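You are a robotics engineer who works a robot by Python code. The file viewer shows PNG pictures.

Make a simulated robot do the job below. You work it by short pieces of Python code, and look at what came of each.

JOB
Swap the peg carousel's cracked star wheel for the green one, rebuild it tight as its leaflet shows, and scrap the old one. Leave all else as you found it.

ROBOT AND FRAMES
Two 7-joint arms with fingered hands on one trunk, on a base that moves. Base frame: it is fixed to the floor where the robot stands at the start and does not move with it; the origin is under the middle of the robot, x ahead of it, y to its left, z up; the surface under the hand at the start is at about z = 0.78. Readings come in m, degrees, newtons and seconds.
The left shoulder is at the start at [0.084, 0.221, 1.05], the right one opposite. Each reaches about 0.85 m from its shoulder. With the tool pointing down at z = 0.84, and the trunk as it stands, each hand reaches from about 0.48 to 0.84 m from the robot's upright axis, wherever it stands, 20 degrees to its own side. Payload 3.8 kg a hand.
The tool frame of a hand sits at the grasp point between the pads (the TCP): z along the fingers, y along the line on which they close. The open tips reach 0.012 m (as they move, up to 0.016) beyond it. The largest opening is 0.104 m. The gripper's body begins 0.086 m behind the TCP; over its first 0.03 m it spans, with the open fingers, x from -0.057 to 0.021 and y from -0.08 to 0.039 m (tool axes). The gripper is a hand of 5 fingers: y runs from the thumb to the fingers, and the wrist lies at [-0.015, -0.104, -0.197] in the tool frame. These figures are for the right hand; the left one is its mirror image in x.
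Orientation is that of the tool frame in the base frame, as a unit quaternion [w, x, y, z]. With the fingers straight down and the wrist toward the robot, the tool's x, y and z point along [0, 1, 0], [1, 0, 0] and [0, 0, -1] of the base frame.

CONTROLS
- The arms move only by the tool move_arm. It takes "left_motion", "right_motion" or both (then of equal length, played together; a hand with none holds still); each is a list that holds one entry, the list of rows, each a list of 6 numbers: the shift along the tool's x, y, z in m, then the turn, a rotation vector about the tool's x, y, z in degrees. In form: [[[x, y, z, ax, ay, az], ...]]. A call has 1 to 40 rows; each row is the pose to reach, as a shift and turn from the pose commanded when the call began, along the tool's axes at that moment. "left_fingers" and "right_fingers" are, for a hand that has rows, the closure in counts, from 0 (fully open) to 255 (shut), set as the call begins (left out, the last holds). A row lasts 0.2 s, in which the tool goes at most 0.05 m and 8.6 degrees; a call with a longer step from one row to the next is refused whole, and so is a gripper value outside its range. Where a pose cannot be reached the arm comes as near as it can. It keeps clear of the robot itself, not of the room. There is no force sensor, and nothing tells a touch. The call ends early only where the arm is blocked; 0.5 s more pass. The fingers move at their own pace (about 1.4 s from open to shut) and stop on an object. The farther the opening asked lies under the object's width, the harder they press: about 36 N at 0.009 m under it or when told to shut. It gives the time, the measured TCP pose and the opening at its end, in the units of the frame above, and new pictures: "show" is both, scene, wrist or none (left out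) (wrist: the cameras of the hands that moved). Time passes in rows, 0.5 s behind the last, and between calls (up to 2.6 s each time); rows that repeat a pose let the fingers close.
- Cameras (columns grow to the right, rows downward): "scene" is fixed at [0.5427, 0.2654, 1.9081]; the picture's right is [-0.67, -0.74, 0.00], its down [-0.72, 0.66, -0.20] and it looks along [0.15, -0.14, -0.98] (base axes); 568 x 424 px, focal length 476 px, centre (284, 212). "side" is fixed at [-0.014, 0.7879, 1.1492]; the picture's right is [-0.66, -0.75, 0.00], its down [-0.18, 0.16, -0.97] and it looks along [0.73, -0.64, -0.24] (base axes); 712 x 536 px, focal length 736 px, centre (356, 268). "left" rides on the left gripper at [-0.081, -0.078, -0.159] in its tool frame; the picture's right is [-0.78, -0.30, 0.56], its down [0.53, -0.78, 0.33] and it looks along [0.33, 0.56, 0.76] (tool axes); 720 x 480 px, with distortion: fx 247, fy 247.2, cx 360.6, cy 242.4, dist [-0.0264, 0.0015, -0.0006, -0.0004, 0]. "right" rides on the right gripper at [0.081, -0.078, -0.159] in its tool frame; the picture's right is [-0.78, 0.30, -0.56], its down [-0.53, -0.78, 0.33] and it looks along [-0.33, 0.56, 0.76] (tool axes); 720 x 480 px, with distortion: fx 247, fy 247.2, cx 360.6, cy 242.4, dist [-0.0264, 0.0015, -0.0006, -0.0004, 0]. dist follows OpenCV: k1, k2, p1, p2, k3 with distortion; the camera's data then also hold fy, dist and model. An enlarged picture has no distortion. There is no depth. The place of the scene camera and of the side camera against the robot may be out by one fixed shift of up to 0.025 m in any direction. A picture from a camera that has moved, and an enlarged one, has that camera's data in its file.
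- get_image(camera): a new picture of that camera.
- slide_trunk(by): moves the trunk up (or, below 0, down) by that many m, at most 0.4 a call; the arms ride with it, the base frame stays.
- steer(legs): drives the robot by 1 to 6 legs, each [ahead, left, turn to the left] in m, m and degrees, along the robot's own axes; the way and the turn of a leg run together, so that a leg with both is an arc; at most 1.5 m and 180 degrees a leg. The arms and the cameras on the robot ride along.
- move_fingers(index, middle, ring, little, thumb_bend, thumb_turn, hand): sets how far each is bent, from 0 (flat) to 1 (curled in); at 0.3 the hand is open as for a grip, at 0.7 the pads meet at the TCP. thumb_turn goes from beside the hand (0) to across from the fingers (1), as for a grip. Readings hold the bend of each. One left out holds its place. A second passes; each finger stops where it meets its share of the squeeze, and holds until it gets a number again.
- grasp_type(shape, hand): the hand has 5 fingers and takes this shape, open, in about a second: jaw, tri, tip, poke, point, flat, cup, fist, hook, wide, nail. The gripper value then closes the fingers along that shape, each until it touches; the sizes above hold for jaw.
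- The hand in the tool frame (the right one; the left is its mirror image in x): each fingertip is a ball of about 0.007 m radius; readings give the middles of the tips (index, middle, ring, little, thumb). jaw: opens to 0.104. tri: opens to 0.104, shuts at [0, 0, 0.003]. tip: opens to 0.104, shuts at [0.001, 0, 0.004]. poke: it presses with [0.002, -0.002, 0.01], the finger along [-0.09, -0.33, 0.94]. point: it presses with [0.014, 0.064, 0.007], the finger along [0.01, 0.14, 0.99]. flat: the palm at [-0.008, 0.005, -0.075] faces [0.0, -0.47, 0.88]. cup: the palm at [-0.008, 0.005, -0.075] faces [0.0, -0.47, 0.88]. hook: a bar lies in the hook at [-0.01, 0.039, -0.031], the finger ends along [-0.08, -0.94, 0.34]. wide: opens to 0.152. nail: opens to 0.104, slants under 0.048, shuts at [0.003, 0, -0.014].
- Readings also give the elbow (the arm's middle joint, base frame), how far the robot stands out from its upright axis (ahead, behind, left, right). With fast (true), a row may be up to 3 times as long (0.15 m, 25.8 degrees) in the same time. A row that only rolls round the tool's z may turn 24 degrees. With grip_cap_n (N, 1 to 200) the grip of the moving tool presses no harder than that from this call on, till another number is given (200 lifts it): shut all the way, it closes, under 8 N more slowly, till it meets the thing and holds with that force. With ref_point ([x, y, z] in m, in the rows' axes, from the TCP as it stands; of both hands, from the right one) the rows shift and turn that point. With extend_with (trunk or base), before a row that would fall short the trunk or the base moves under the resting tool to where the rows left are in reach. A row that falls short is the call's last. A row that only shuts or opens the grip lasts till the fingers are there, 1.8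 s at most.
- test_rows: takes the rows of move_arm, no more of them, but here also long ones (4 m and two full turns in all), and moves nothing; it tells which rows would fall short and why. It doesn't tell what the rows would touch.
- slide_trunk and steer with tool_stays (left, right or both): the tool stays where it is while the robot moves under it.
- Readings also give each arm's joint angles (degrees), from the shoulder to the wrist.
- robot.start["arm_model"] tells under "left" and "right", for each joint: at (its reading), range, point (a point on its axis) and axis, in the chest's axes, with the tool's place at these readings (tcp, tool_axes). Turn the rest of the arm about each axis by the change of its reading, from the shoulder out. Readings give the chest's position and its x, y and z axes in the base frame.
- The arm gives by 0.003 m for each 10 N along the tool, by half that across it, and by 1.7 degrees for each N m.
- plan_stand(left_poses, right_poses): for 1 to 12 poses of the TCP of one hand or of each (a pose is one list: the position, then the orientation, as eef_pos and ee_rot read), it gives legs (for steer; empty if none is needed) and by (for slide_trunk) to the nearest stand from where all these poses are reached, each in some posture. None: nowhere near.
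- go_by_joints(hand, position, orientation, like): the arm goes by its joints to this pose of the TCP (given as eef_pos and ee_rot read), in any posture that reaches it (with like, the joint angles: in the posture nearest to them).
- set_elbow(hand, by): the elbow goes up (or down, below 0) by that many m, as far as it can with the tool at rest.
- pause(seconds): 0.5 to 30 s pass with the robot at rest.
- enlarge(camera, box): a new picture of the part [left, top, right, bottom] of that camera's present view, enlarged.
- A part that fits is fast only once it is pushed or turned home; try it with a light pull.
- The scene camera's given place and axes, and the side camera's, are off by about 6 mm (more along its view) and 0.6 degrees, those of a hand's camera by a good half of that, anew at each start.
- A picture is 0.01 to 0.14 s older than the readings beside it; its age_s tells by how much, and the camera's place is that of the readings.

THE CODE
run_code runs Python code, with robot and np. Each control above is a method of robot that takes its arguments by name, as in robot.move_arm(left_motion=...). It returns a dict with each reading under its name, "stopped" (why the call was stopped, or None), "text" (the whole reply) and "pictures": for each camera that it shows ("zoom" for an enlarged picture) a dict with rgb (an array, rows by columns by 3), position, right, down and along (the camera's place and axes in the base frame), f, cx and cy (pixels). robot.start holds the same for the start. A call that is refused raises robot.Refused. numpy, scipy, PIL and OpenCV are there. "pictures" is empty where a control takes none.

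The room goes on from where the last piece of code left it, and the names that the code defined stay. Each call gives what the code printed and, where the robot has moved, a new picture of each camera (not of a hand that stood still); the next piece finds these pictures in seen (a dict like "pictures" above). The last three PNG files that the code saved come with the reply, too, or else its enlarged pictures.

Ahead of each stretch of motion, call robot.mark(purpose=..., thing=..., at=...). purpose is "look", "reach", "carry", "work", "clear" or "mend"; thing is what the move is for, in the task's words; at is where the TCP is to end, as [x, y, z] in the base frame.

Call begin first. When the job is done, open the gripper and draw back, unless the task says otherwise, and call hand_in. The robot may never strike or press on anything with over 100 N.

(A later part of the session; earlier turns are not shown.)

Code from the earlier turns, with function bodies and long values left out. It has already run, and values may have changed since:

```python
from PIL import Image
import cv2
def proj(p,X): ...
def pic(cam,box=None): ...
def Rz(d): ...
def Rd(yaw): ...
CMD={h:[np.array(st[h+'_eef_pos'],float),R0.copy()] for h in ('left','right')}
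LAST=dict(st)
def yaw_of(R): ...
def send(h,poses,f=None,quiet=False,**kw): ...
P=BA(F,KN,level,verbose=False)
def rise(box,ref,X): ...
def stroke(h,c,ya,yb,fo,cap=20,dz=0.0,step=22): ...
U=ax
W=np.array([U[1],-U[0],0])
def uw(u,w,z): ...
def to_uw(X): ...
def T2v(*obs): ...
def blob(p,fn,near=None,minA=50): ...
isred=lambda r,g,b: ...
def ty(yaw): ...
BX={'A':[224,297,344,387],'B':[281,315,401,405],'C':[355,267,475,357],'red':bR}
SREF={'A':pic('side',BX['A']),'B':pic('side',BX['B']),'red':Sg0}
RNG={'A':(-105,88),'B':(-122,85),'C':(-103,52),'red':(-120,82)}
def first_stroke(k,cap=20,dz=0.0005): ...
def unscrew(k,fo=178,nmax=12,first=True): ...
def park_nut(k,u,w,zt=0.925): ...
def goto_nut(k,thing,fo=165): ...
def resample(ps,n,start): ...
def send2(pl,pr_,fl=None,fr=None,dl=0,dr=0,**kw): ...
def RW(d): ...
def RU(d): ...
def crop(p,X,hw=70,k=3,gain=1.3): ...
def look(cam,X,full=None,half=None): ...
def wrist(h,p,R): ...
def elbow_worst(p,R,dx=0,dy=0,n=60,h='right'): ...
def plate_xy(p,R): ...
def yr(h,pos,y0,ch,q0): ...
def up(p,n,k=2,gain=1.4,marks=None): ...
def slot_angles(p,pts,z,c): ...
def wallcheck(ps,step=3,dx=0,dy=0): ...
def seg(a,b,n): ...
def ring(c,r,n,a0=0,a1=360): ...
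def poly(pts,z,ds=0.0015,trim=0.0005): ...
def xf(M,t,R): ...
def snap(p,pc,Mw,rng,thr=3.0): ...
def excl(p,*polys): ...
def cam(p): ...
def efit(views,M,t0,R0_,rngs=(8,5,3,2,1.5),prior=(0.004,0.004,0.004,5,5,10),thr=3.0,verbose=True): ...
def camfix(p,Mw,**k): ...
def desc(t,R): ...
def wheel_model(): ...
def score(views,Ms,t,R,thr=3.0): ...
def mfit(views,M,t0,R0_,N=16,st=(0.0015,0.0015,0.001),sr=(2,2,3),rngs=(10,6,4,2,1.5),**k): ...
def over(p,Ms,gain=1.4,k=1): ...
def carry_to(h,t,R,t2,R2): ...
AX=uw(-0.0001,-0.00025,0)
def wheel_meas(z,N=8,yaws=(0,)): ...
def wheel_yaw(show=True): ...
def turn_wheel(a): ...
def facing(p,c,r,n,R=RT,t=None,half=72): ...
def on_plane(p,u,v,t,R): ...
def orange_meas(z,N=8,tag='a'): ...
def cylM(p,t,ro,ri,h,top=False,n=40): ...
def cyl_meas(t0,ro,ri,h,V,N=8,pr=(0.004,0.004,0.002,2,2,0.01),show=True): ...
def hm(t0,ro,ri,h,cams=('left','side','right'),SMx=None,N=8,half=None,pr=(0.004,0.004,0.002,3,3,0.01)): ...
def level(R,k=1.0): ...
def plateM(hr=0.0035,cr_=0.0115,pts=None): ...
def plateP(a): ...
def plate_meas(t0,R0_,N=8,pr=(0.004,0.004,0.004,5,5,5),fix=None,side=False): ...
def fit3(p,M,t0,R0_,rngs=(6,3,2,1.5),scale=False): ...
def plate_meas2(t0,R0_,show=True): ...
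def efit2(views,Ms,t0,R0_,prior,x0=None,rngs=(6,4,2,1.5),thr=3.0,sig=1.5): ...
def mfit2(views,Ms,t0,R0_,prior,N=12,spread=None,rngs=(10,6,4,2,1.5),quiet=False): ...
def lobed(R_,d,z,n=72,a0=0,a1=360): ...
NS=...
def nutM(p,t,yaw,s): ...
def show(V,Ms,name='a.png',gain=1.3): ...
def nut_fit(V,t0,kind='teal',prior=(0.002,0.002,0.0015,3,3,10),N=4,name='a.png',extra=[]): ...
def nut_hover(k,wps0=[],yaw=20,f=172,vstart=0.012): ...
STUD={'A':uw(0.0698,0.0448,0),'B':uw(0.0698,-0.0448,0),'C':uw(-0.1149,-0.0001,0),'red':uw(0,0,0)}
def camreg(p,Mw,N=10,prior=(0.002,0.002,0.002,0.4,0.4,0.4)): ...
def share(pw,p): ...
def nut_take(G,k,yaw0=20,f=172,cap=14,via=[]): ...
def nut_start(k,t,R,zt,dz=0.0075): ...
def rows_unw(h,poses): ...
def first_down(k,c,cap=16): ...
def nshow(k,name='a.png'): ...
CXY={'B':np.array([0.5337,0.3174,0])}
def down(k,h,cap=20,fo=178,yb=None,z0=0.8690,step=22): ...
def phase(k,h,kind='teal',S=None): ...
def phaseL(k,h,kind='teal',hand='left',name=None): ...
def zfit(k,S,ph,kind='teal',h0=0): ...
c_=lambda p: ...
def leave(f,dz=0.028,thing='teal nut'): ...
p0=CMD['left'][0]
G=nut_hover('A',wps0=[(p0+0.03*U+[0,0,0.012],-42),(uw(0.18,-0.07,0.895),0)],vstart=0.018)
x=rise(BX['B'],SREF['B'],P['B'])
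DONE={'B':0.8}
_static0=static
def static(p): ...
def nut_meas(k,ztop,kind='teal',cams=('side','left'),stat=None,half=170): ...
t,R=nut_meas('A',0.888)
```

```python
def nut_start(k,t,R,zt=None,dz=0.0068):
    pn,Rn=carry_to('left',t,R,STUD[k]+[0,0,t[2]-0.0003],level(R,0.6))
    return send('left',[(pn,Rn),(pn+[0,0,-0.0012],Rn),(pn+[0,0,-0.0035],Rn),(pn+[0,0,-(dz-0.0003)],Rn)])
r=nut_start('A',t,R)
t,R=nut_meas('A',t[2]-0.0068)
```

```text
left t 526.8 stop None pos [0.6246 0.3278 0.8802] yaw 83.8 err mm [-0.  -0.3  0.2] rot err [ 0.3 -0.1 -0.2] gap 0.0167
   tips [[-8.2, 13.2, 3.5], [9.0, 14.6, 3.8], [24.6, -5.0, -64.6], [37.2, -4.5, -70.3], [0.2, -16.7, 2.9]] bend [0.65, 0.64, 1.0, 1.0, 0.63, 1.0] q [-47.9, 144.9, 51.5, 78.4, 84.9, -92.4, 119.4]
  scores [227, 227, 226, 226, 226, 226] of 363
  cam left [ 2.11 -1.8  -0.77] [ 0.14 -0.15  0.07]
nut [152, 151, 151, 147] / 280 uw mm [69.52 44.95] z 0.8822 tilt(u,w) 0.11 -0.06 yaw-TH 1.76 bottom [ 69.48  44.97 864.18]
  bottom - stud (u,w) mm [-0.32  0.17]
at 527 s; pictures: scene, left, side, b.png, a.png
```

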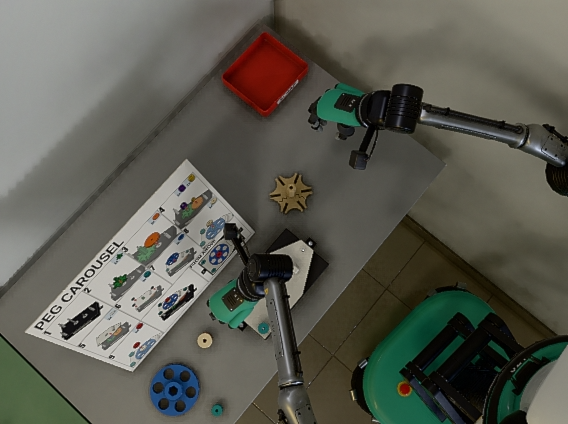

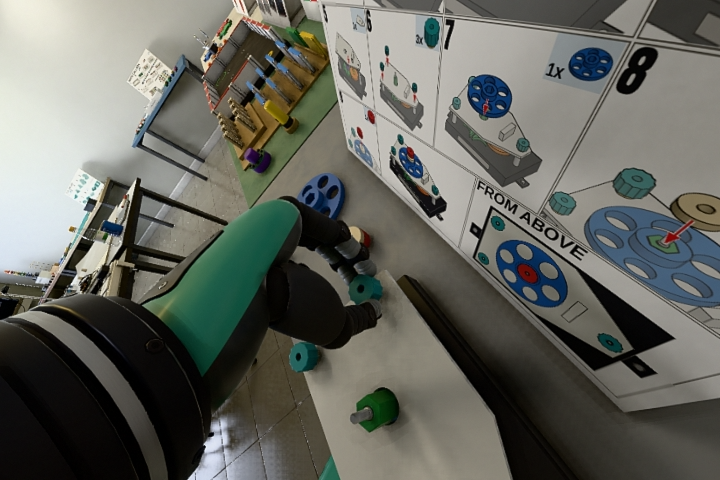

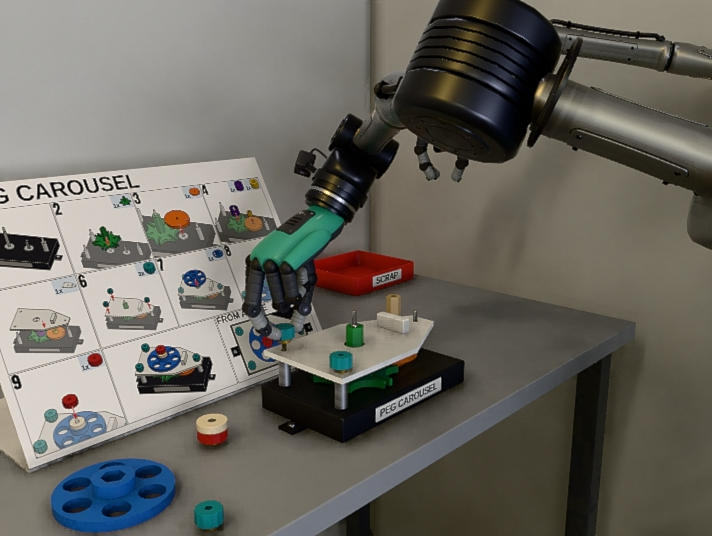

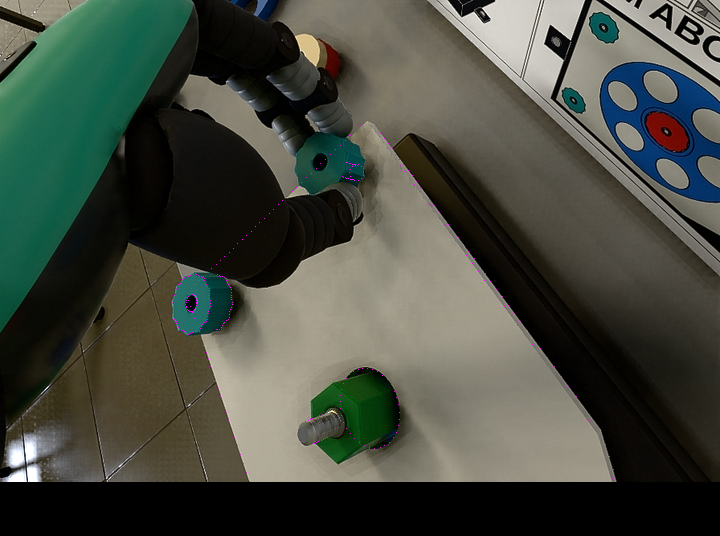

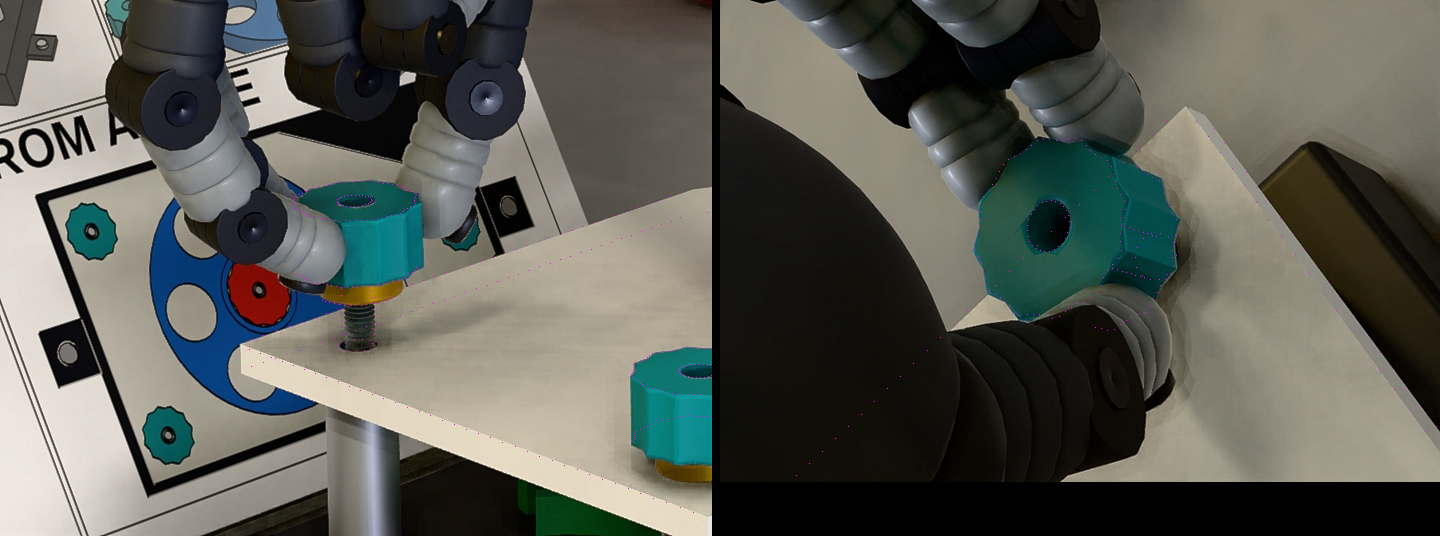

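```python
p0,R0c=CMD['left']
r=send('left',[(p0+[0,0,-0.0035],R0c),(p0+[0,0,-0.0067],R0c)])
x=nshow('A');h0=x[0]
if 3.5<h0<4.6:
    CXY['A']=np.array([0.6234,0.3283,0])
    robot.mark(purpose='work',thing='teal nut',at=[0.6234,0.3283,0.869])
    r=first_down('A',CXY['A']+[0,0,CMD['left'][0][2]-0.001-max(0,h0-4)/1000])
    x=nshow('A');h=x[0]
```

```text
left t 527.7 stop None pos [0.6244 0.3272 0.8737] yaw 83.8 err mm [-0.2 -0.9  0.4] rot err [ 0.4  0.  -0.2] gap 0.0167
   tips [[-8.2, 13.2, 3.5], [9.0, 14.6, 3.8], [24.6, -5.0, -64.6], [37.2, -4.5, -70.3], [0.2, -16.7, 2.9]] bend [0.66, 0.64, 1.0, 1.0, 0.63, 1.0] q [-48.6, 145.0, 51.2, 78.4, 84.7, -91.7, 119.8]
rise (np.float64(4.0), np.float64(-0.5), 0.88)
left t 530.4 stop None pos [0.6233 0.3289 0.873 ] yaw -102.1 err mm [-0.1  0.6  0.7] rot err [ 0.2 -0.1 -0.1] gap 0.0164
   tips [[-9.9, 14.1, 4.4], [7.5, 14.8, 2.8], [24.8, -4.3, -64.6], [37.2, -4.5, -70.3], [-1.9, -16.0, 2.3]] bend [0.64, 0.65, 1.0, 1.0, 0.62, 1.0] q [-67.5, 144.1, 71.1, 33.2, 140.9, -97.5, -104.7]
rise (np.float64(3.45), np.float64(-0.2), 0.89)
at 530 s; pictures: scene, left, side, a.png
```

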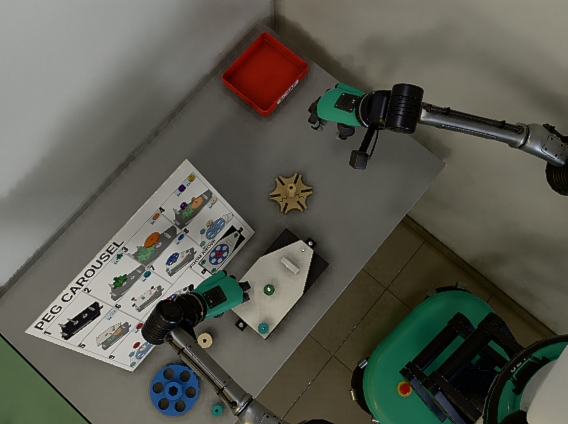

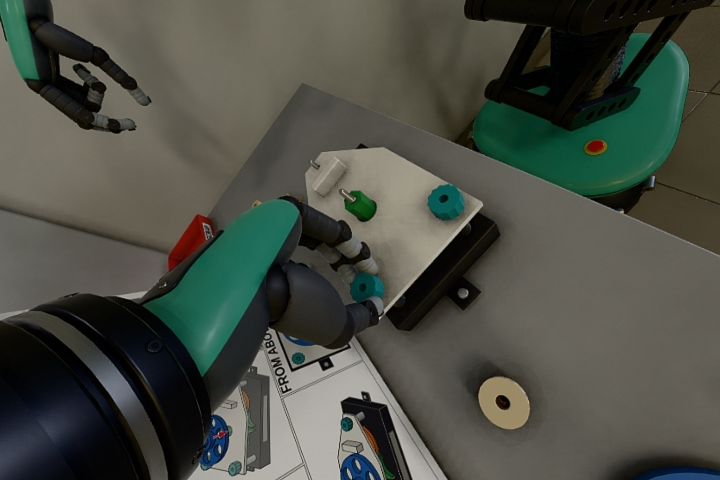

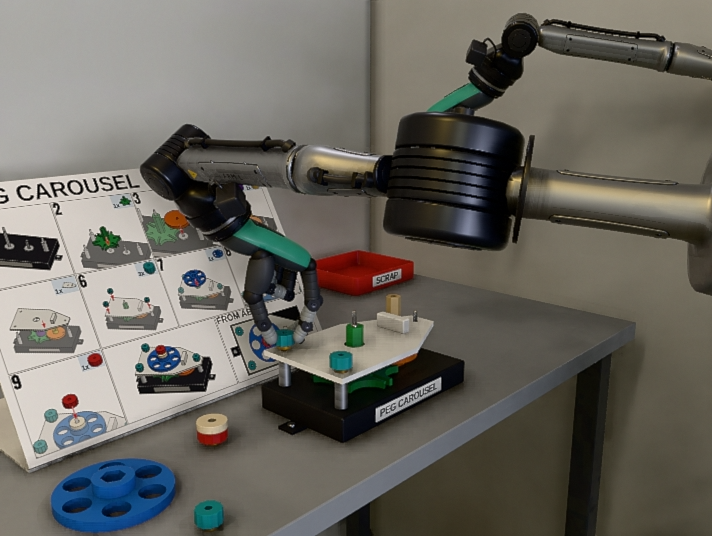

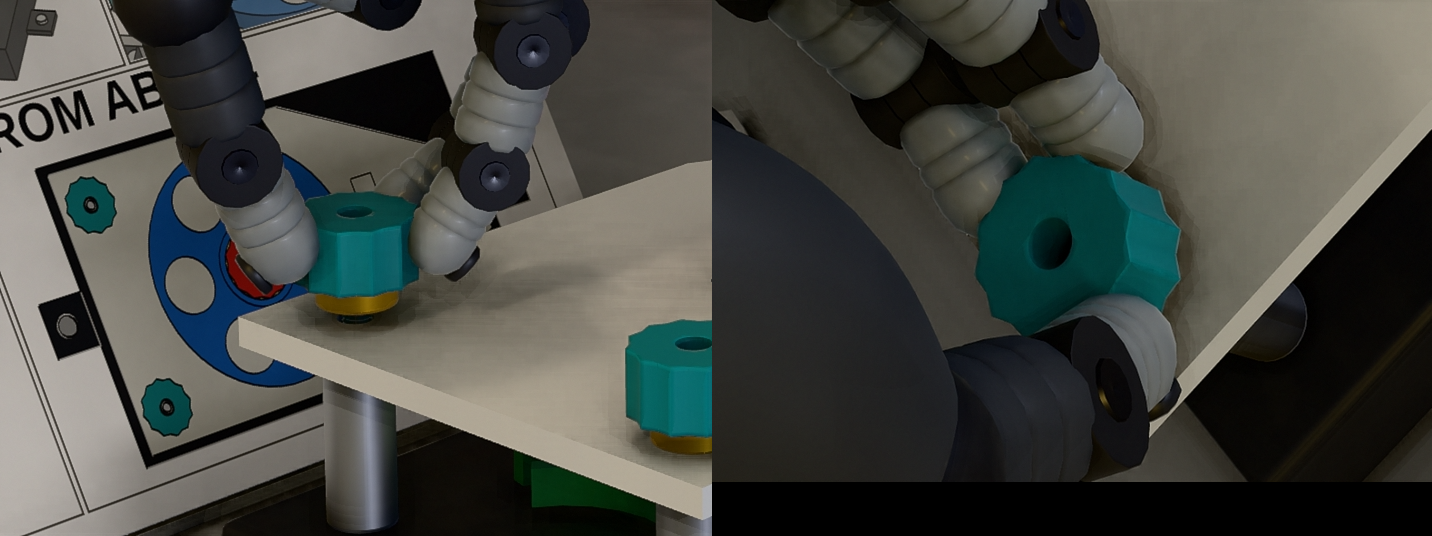

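```python
RNG['A']=(-99,86)
for i in range(6):
    r,x=down('A',h,z0=0.8692)
    if r['stopped'] or not (0.38<h-x[0]<0.68): print('check',h,x[0]);h=x[0];break
    h=x[0]
print(phase('A',h),phaseL('A',h),'orig',phase('A',0,S=SREF['A']))
```

```text
left t 537.6 stop None pos [0.6222 0.3291 0.8714] yaw -99.1 err mm [-1.2  0.8 -0.6] rot err [ 0.3 -0.1 -0.1] gap 0.0171
   tips [[-10.1, 13.5, 2.9], [10.2, 14.7, 3.0], [24.9, -3.9, -65.2], [37.0, -6.1, -69.5], [-0.5, -15.6, 1.6]] bend [0.65, 0.65, 1.0, 1.0, 0.62, 1.0] q [-67.0, 141.5, 71.5, 37.4, 140.5, -94.5, -101.2]
rise (np.float64(2.99), np.float64(-0.2), 0.88)
left t 544.5 stop None pos [0.6234 0.3285 0.8712] yaw -99.4 err mm [ 0.   0.2 -0.4] rot err [-0.1 -0.1 -0.4] gap 0.0164
   tips [[-8.3, 14.6, 3.7], [8.6, 13.2, 4.0], [26.4, -3.5, -66.1], [37.8, -4.3, -70.6], [-1.5, -16.1, 2.6]] bend [0.65, 0.65, 1.0, 1.0, 0.62, 1.0] q [-67.3, 142.1, 71.4, 36.3, 141.0, -95.0, -101.8]
rise (np.float64(2.48), np.float64(-0.2), 0.85)
left t 551.5 stop None pos [0.6227 0.3288 0.8707] yaw -98.9 err mm [-0.7  0.5 -0.4] rot err [ 0.2 -0.2  0.1] gap 0.0163
   tips [[-8.5, 14.2, 4.1], [10.4, 14.3, 3.2], [24.6, -4.3, -65.0], [36.7, -5.7, -70.1], [-1.4, -16.1, 1.8]] bend [0.64, 0.65, 1.0, 1.0, 0.62, 1.0] q [-65.9, 141.1, 70.6, 38.3, 141.3, -94.2, -100.9]
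rise (np.float64(1.98), np.float64(-0.1), 0.9)
left t 558.4 stop None pos [0.6219 0.3294 0.8694] yaw -99.1 err mm [-1.5  1.1 -1.2] rot err [ 0.   0.  -0.1] gap 0.0158
   tips [[-10.1, 13.0, 3.8], [9.6, 13.4, 2.6], [24.7, -5.5, -65.4], [36.0, -6.3, -69.8], [-0.8, -15.9, 1.6]] bend [0.65, 0.65, 1.0, 1.0, 0.62, 1.0] q [-67.6, 141.9, 71.4, 36.6, 140.9, -94.6, -101.6]
rise (np.float64(1.47), np.float64(0.0), 0.86)
left t 565.3 stop None pos [0.6248 0.3297 0.8697] yaw -99.2 err mm [ 1.4  1.4 -0.4] rot err [ 0.1 -0.1 -0.2] gap 0.0155
   tips [[-8.4, 13.2, 4.3], [8.3, 15.3, 3.7], [24.7, -4.9, -66.3], [37.1, -5.2, -70.5], [-1.2, -16.2, 1.7]] bend [0.64, 0.64, 1.0, 1.0, 0.63, 1.0] q [-66.2, 141.4, 70.2, 37.8, 141.7, -94.3, -101.5]
rise (np.float64(0.99), np.float64(0.0), 0.89)
left t 572.6 stop None pos [0.6239 0.3284 0.8704] yaw -99.1 err mm [0.5 0.1 0.8] rot err [-0.1 -0.1 -0.1] gap 0.0158
   tips [[-7.9, 13.5, 3.6], [8.3, 14.4, 4.4], [24.8, -3.9, -65.0], [37.0, -4.9, -71.2], [-0.7, -16.4, 2.7]] bend [0.65, 0.65, 1.0, 1.0, 0.63, 1.0] q [-66.7, 141.5, 70.9, 37.4, 141.3, -94.4, -101.4]
rise (np.float64(0.46), np.float64(0.2), 0.87)
(np.float64(8.0), [(99, np.float64(8.0)), (98, np.float64(8.2)), (97, np.float64(6.8)), (87, np.float64(21.4))]) (np.float64(7.9), [(78, 7.9), (77, 7.5), (76, 5.8), (75, 7.6)]) orig (np.float64(8.1), [(112, np.float64(8.1)), (111, np.float64(7.6)), (108, np.float64(6.1)), (98, np.float64(0.6))])
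at 573 s; pictures: scene, left, side, a.png
```

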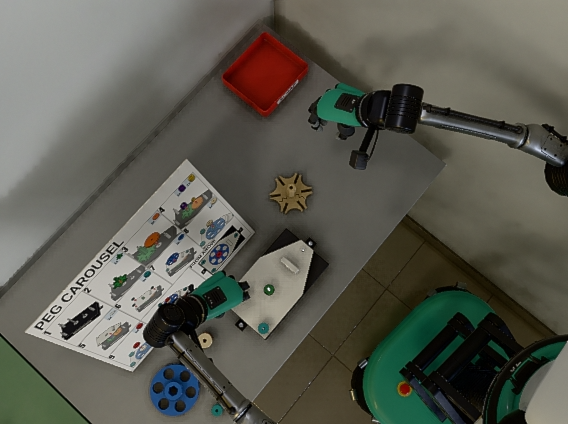

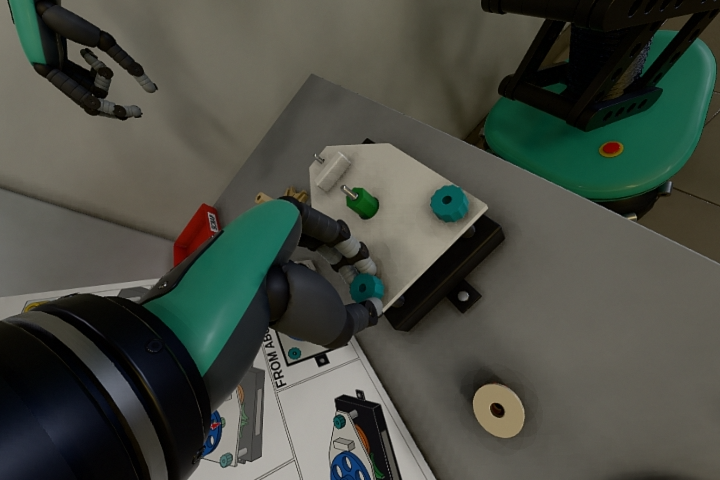

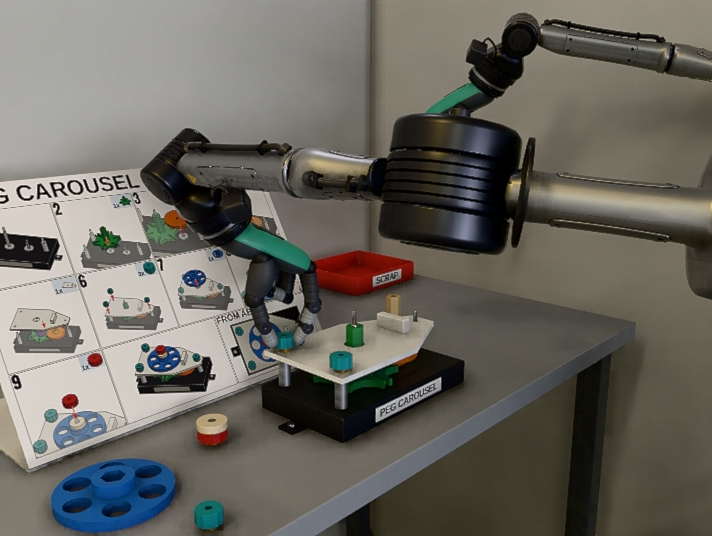

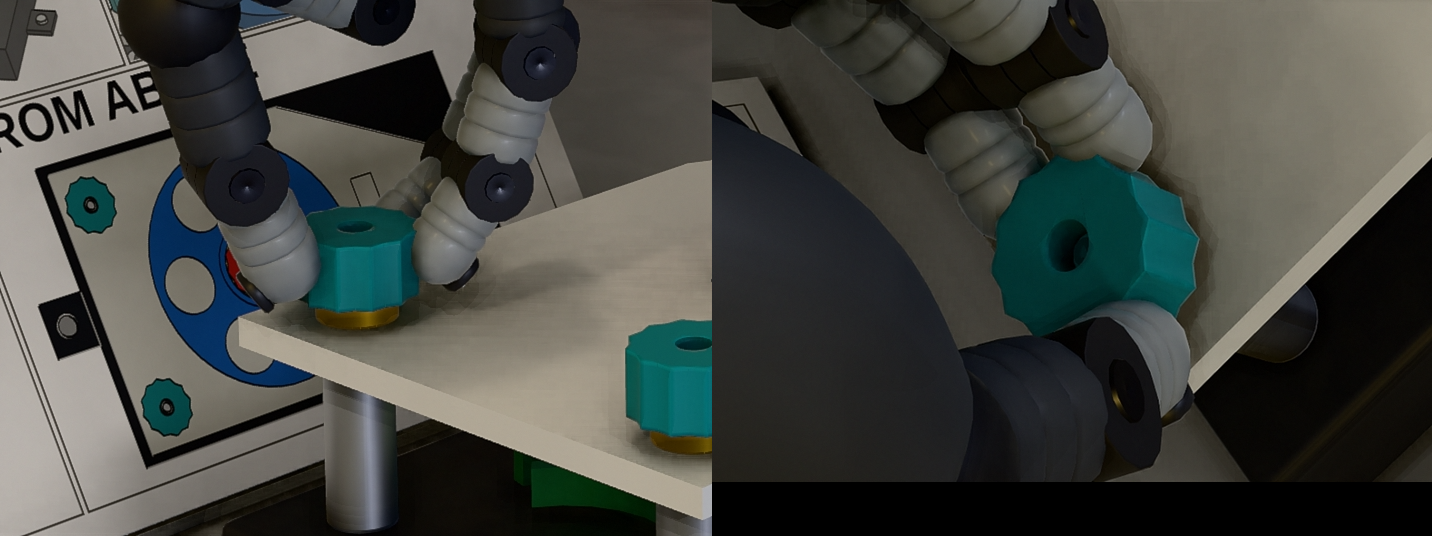

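```python
r,x=down('A',h,z0=0.8692);h=x[0]
print('held',phase('A',h),phaseL('A',h))
def windback(c,ya,fo=178):
    p,R=CMD['left'];y0=yaw_of(R);D=ya-y0;s=np.sign(D);c=np.array(c)
    ps=[(p,R),(c,Rz(s*8)@R)];n=int(np.ceil((abs(D)-18)/23.5));ps+=[(c,Rz(s*(8+(abs(D)-18)*i/n))@R) for i in range(1,n+1)]+[(c,Rd(ya))]
    return send('left',ps,fo,quiet=True)
def tighten(yb,cap=20,dz=-0.0003,step=14):
    c,R=CMD['left'];ya=yaw_of(R);D=ya-yb;c2=c+[0,0,dz];n=int(np.ceil((D-8-16)/step))
    ps=[(c,R),(c2,Rd(ya-8))]+[(c2,Rd(ya-8-(D-24)*i/n)) for i in range(1,n+1)]+[(c2,Rd(yb+7)),(c2,Rd(yb))]
    return send('left',ps,255,grip_cap_n=cap)
r=windback(CXY['A']+[0,0,0.8692],84)
x=nshow('A');print('free',phase('A',0),phaseL('A',0))
```

```text
left t 580.1 stop None pos [0.623  0.3289 0.8695] yaw -99.2 err mm [-0.4  0.6  0.4] rot err [-0.3 -0.3 -0.2] gap 0.0152
   tips [[-10.2, 13.7, 3.9], [9.1, 13.7, 3.7], [25.5, -3.9, -65.9], [37.4, -6.2, -69.8], [0.5, -15.6, 2.2]] bend [0.64, 0.65, 1.0, 1.0, 0.63, 1.0] q [-67.0, 142.1, 69.5, 36.4, 142.6, -94.2, -102.4]
rise (np.float64(-0.02), np.float64(0.1), 0.91)
held (np.float64(5.7), [(96, np.float64(5.7)), (95, np.float64(4.7)), (93, np.float64(9.6)), (90, np.float64(28.2))]) (np.float64(4.1), [(73, 4.1), (73, 6.9), (72, 4.8), (72, 6.4)])
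rise (np.float64(-0.0), np.float64(0.0), 0.95)
free (np.float64(9.3), [(98, np.float64(9.3)), (97, np.float64(4.6)), (95, np.float64(0.5)), (93, np.float64(2.5))]) (np.float64(0.5), [(88, 0.5), (88, 0.6), (88, 8.6), (85, 9.0)])
at 584 s; pictures: scene, left, side, a.png
```

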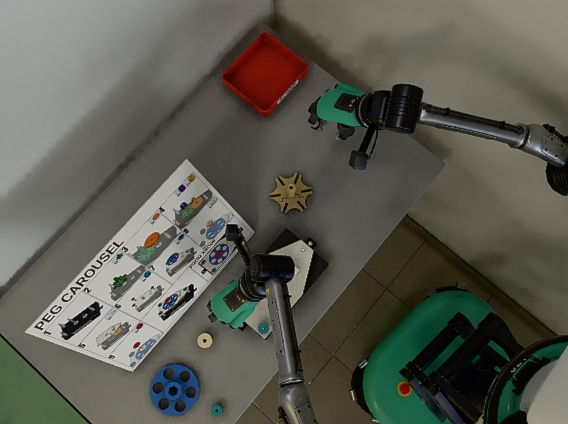

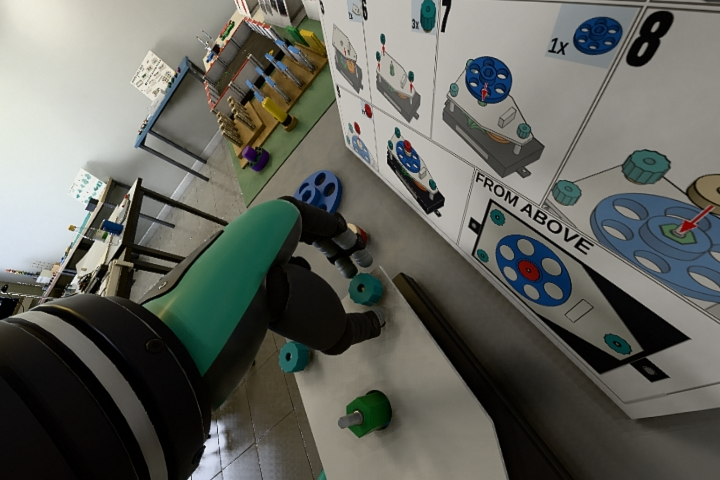

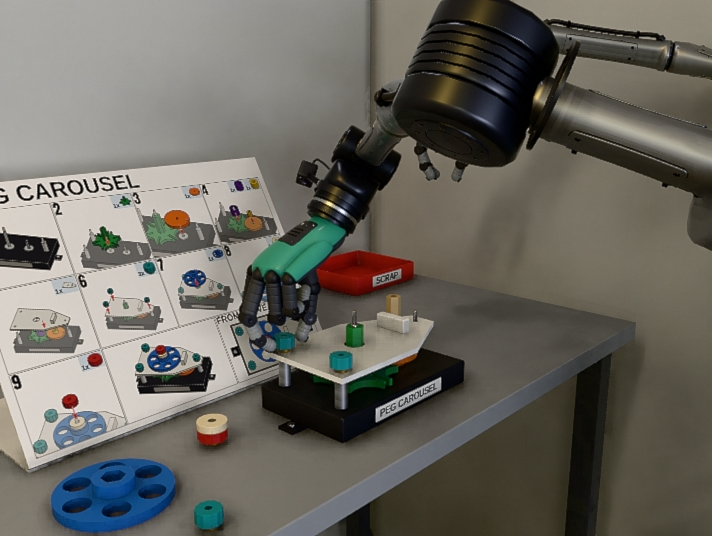

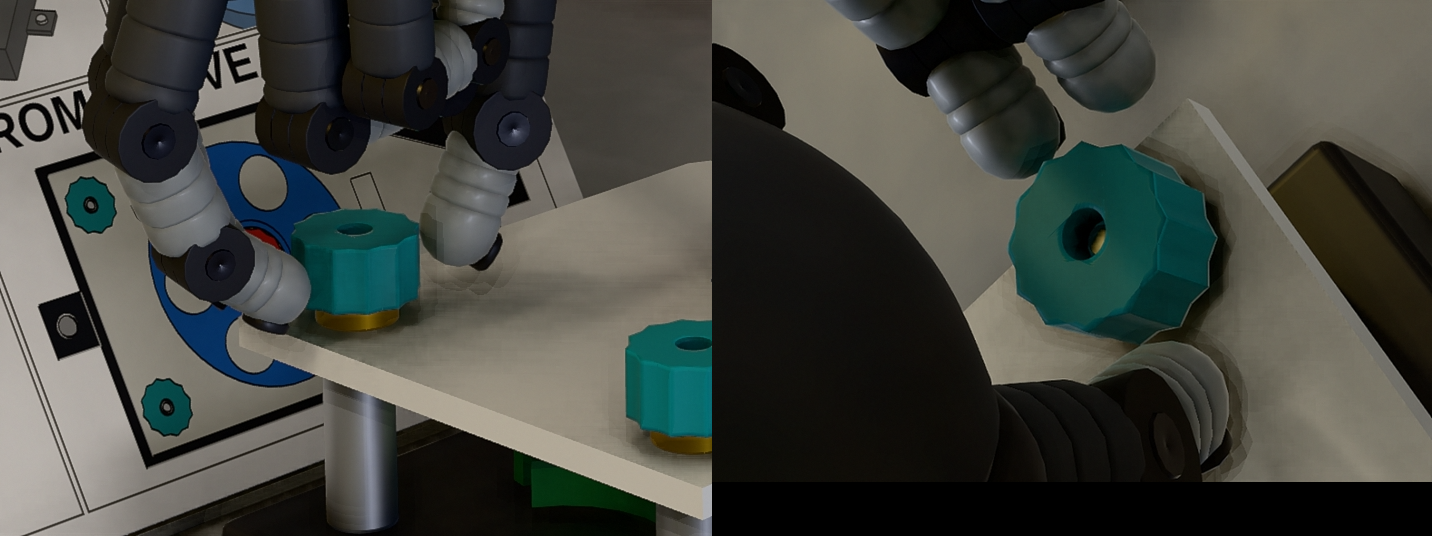

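```python
L=look('left',P['A']);s=NS['teal']
t1,R1_=mfit2([L],[ring([0,0,0],0.0033,40)],P['A'],np.eye(3),(0.002,0.002,0.0002,0.05,0.05,0.01),N=8)
def polar(L,t1,R_=0.012):
    a=np.radians(np.arange(720)/2);rr=np.linspace(R_-0.004,R_+0.003,141)
    X=t1+np.stack([rr[:,None]*np.cos(a),rr[:,None]*np.sin(a),0*rr[:,None]*a],-1);uv=proj(cam(L),X)-0.5
    return cv2.remap(L['rgb'],uv[...,0].astype(np.float32),uv[...,1].astype(np.float32),cv2.INTER_CUBIC)
im=polar(L,t1);im=cv2.resize(np.clip(im*1.8,0,255).astype(np.uint8),None,fx=2,fy=2)
for rr in (0.011,0.012): im[int((rr-0.008)/0.00005*2),::6]=(255,0,255)
for a in range(0,360,30): im[:20,a*4]=(255,255,0)
Image.fromarray(im).save('a.png')
```

```text
scores [27, 17, 17, 17, 14, 11] of 40
at 584 s; pictures: a.png
```

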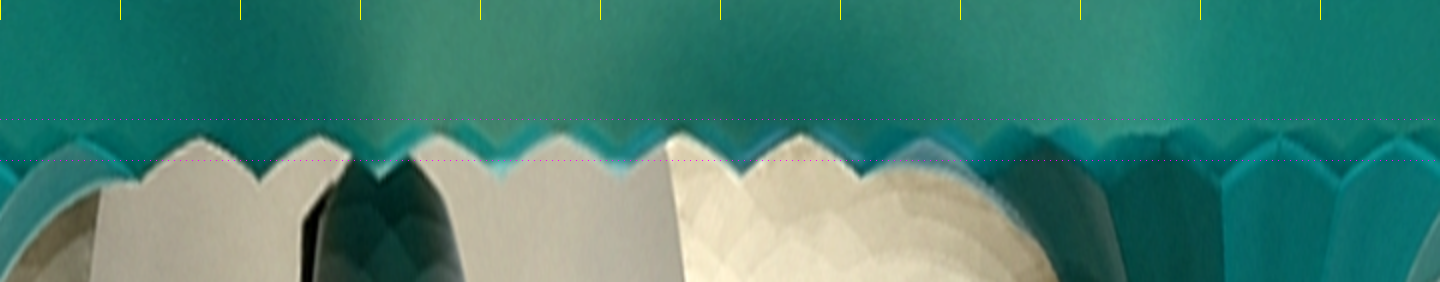

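```python
def lobed(R_,d,z,n=72,a0=0,a1=360):
    o=[]
    for i in range(24):
        ra,rb=(R_,R_-d) if i%2==0 else (R_-d,R_);a,b=np.radians([15*i,15*i+15])
        if ((15*i+7.5-a0)%360)<=(a1-a0): o.append(seg([ra*np.cos(a),ra*np.sin(a),z],[rb*np.cos(b),rb*np.sin(b),z],3))
    return np.vstack(o)
NS['teal'].update(R=0.0125,d=0.0011);NS['red'].update(R=0.016,d=0.0014)
print('free',phase('A',0),phaseL('A',0))
Sb_=pic('side',BX['B']);print('B',phase('B',0,S=Sb_),'B orig',phase('B',0,S=SREF['B']))
r=tighten(-30)
print('held',phaseL('A',-0.2));x=nshow('A')
```

```text
free (np.float64(4.8), [(105, np.float64(4.8)), (105, np.float64(5.1)), (104, np.float64(5.6)), (103, np.float64(4.0))]) (np.float64(4.8), [(106, 4.8), (106, 4.8), (106, 4.8), (103, 4.8)])
B (np.float64(1.4), [(100, np.float64(1.4)), (99, np.float64(1.3)), (98, np.float64(1.7)), (97, np.float64(1.4))]) B orig (np.float64(6.7), [(92, np.float64(6.7)), (91, np.float64(7.2)), (91, np.float64(7.0)), (79, np.float64(27.8))])
left t 587.3 stop None pos [0.6226 0.3281 0.8683] yaw -29.7 err mm [-0.8 -0.2 -0.6] rot err [ 0.4 -0.3  0.3] gap 0.0179
   tips [[-8.2, 13.6, 2.8], [8.7, 13.4, 3.0], [24.3, -5.4, -65.9], [37.4, -5.2, -69.5], [-7.1, -15.7, 2.0]] bend [0.65, 0.67, 1.0, 1.0, 0.62, 0.98] q [-48.1, 116.3, 56.2, 88.2, 109.8, -45.1, -13.4]
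held (np.float64(19.9), [(86, 19.9), (85, 19.9), (83, 19.9), (83, 20.0)])
rise (np.float64(-0.64), np.float64(10.1), 0.45)
at 587 s; pictures: scene, left, side, a.png
```

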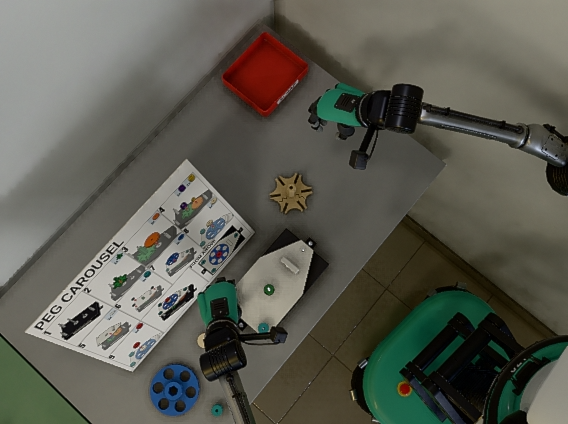

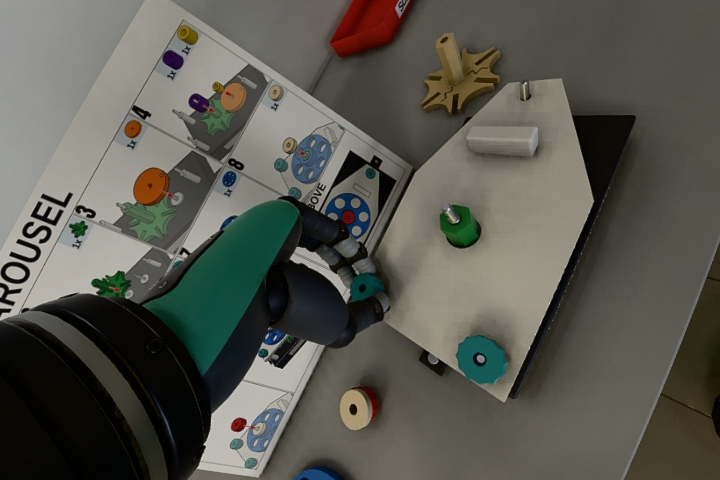

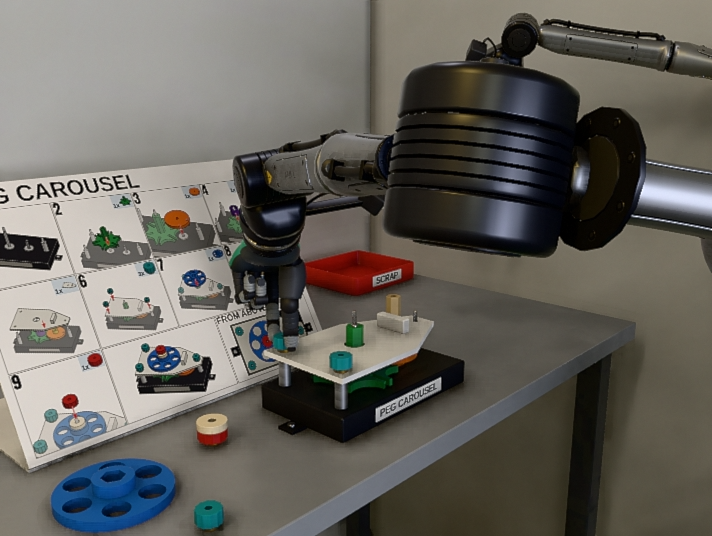

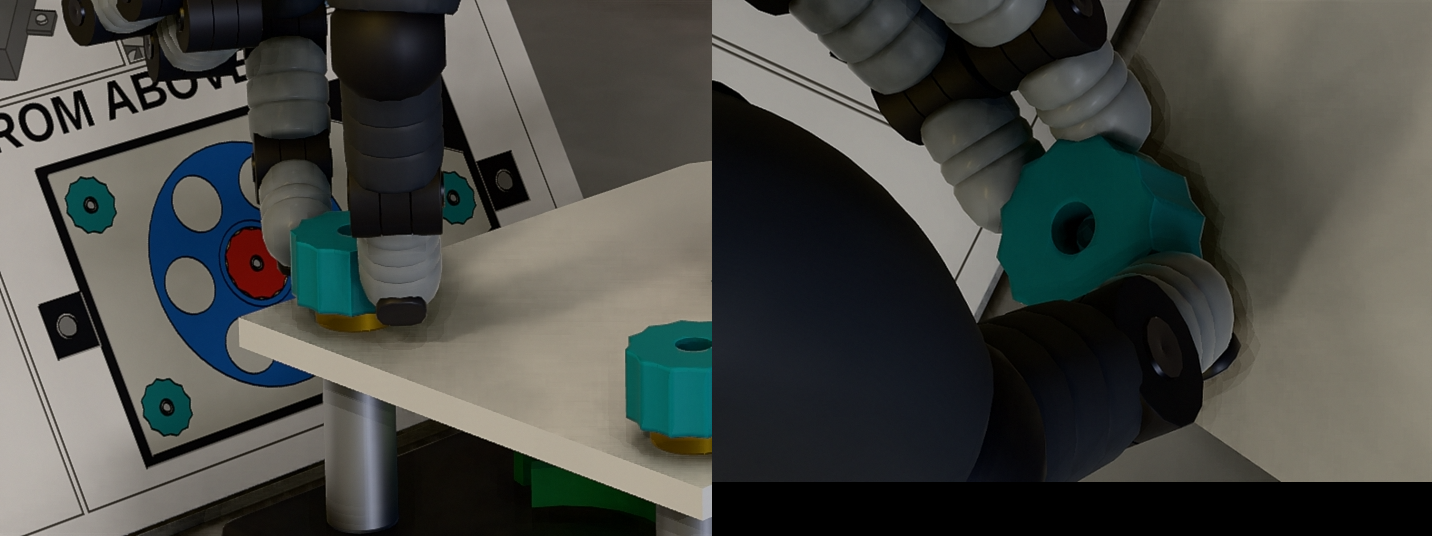

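```python
r=leave(178)
p0=CMD['left'][0]
G=nut_hover('C',wps0=[(p0+0.03*U-0.015*W+[0,0,0.010],-18),(uw(0.22,-0.055,0.895),10)],vstart=0.018)
x=rise(BX['A'],SREF['A'],P['A']);print('A rise',x[:3],phase('A',0,S=x[3]),zfit('A',x[3],phase('A',0,S=x[3])[0]),zfit('A',SREF['A'],8.1))
Image.fromarray(np.hstack([SREF['A']['rgb'],x[3]['rgb']])).save('b.png')
```

```text
left t 591.5 stop None pos [0.4733 0.5145 0.8204] yaw 20.0 err mm [ 0.3  0.2 -0.8] rot err [ 0.3  0.1 -0. ] gap 0.0345
   tips [[-9.4, 24.4, 3.5], [7.4, 24.0, 4.2], [24.5, -7.2, -56.0], [36.9, -8.6, -62.3], [0.1, -25.3, 3.3]] bend [0.57, 0.57, 0.95, 0.97, 0.56, 1.0] q [-31.7, 71.1, 49.7, 113.0, 59.9, -64.1, 31.3]
nut [95, 94, 93, 93] / 133 uw mm [271.24 -80.95] z 0.7992 tilt(u,w) -0.04 0.03 yaw-TH -0.61 bottom [271.25 -80.96 781.15]
nut [0.4738 0.5144 0.7992] tips centre [0.474  0.5131 0.8167] d [-0.2  1.3]
A rise (np.float64(8.22), np.float64(-10.7), 0.19) (np.float64(0.0), [(0, np.float64(0.0)), (0, np.float64(7.5)), (0, np.float64(15.0)), (0, np.float64(22.5))]) [(0, np.float64(-0.3)), (0, np.float64(0.0)), (0, np.float64(0.3))] [(88, np.float64(-0.031)), (88, np.float64(-0.032)), (87, np.float64(-0.034))]
at 592 s; pictures: scene, left, side, a.png, b.png
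```

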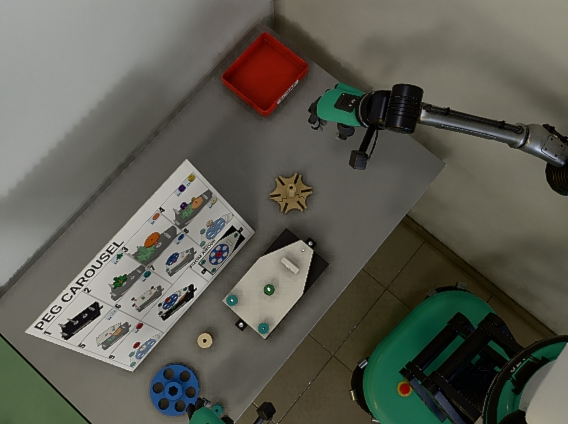

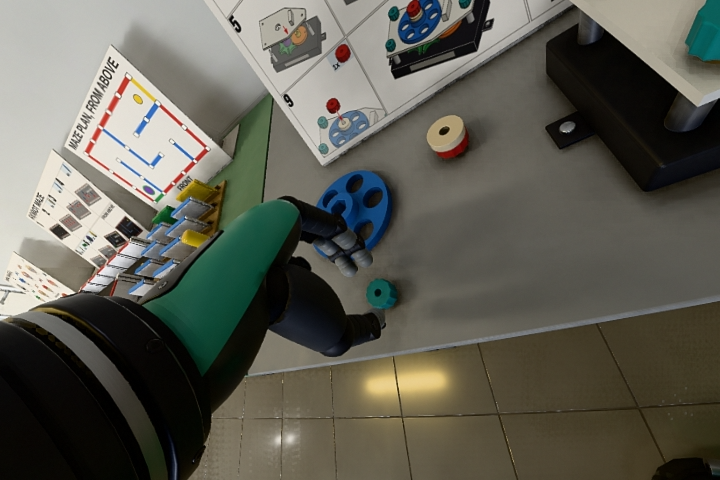

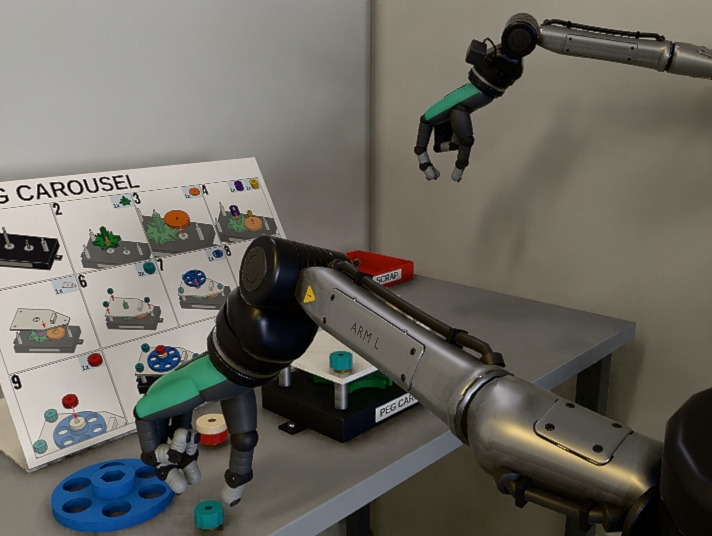

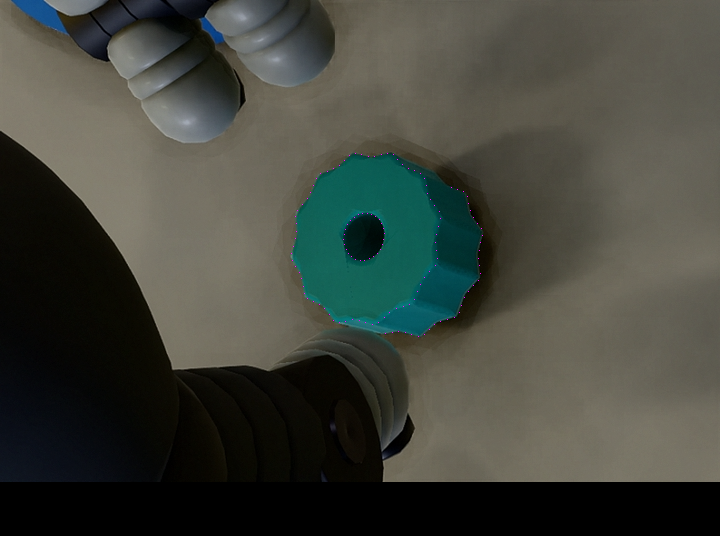

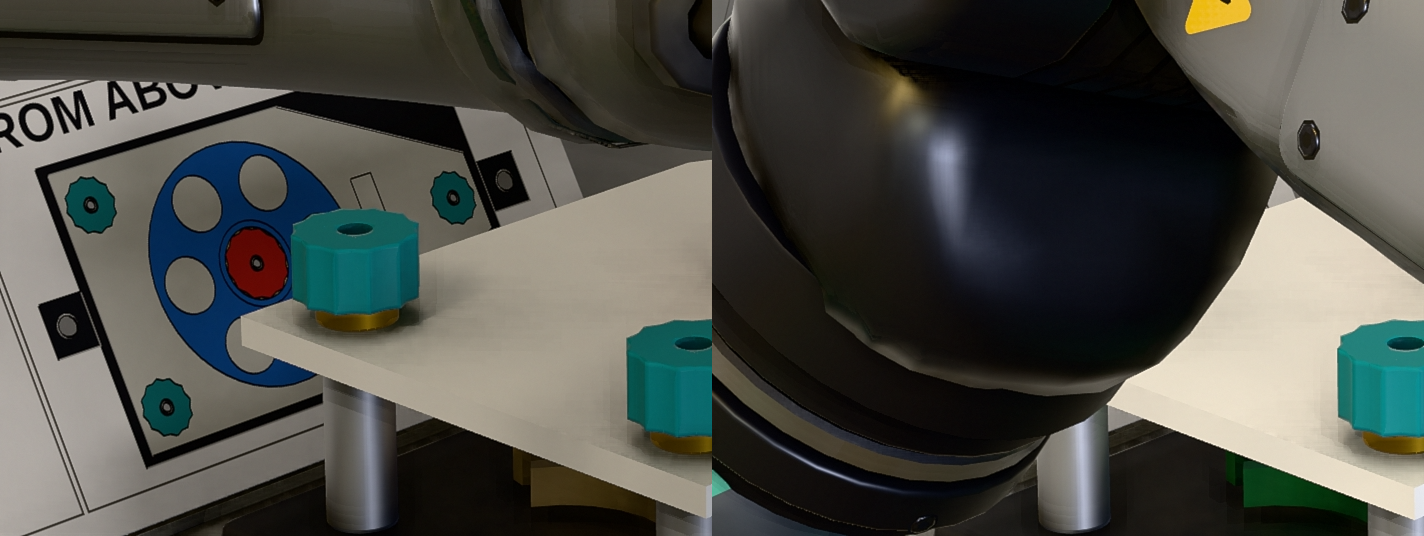

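```python
Ta=look('scene',P['A']);print('A from above',phase('A',0,S=Ta));Tb_=look('scene',P['B']);print('B from above',phase('B',0,S=Tb_))
DONE['A']=phase('A',0,S=Ta)[0];DONE['B']=1.4
print('right hand',to_uw(LAST['right_eef_pos']))
r=nut_take(G,'C',via=[(uw(0.10,-0.05,0.927),32),(uw(-0.05,-0.02,0.927),38)])
if r: t,R=nut_meas('C',0.8888)
```

```text
A from above (np.float64(20.0), [(93, np.float64(20.0)), (93, np.float64(20.1)), (93, np.float64(20.2)), (93, np.float64(19.8))])
B from above (np.float64(1.1), [(90, np.float64(1.1)), (90, np.float64(1.2)), (90, np.float64(1.4)), (90, np.float64(1.8))])
right hand [-0.315   0.104   1.0147]
left t 593.9 stop None pos [0.4727 0.5162 0.7982] yaw 19.9 err mm [-0.1  1.   1. ] rot err [ 0.5  0.1 -0. ] gap 0.0168
   tips [[-8.6, 13.8, 4.1], [8.5, 14.1, 3.8], [24.6, -6.5, -58.4], [36.1, -8.2, -65.1], [-0.3, -18.2, 3.2]] bend [0.64, 0.65, 0.97, 0.98, 0.61, 1.0] q [-35.1, 71.6, 48.8, 112.3, 58.7, -59.8, 32.8]
every row is in reach
left t 598.2 stop None pos [0.5993 0.1408 0.8862] yaw 39.8 err mm [ 0.   0.5 -0.6] rot err [ 0.1  0.3 -0.2] gap 0.0154
   tips [[-8.3, 13.0, 4.7], [9.1, 13.5, 4.1], [25.0, -5.2, -66.5], [36.4, -6.1, -70.5], [-0.3, -18.2, 3.2]] bend [0.65, 0.66, 1.0, 1.0, 0.62, 1.0] q [-61.1, 146.5, 77.8, 98.3, 65.3, -93.1, 103.5]
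  scores [130, 130, 130, 129, 129, 129] of 608
  cam left [ 0.3  -1.08 -1.23] [-0.7  -0.    0.18]
nut [179, 176, 176, 176] / 282 uw mm [-113.85   -0.93] z 0.8881 tilt(u,w) -1.27 2.16 yaw-TH 19.63 bottom [-113.45   -1.61  870.12]
  bottom - stud (u,w) mm [ 1.45 -1.51]
at 598 s; pictures: scene, left, side, b.png, a.png
```

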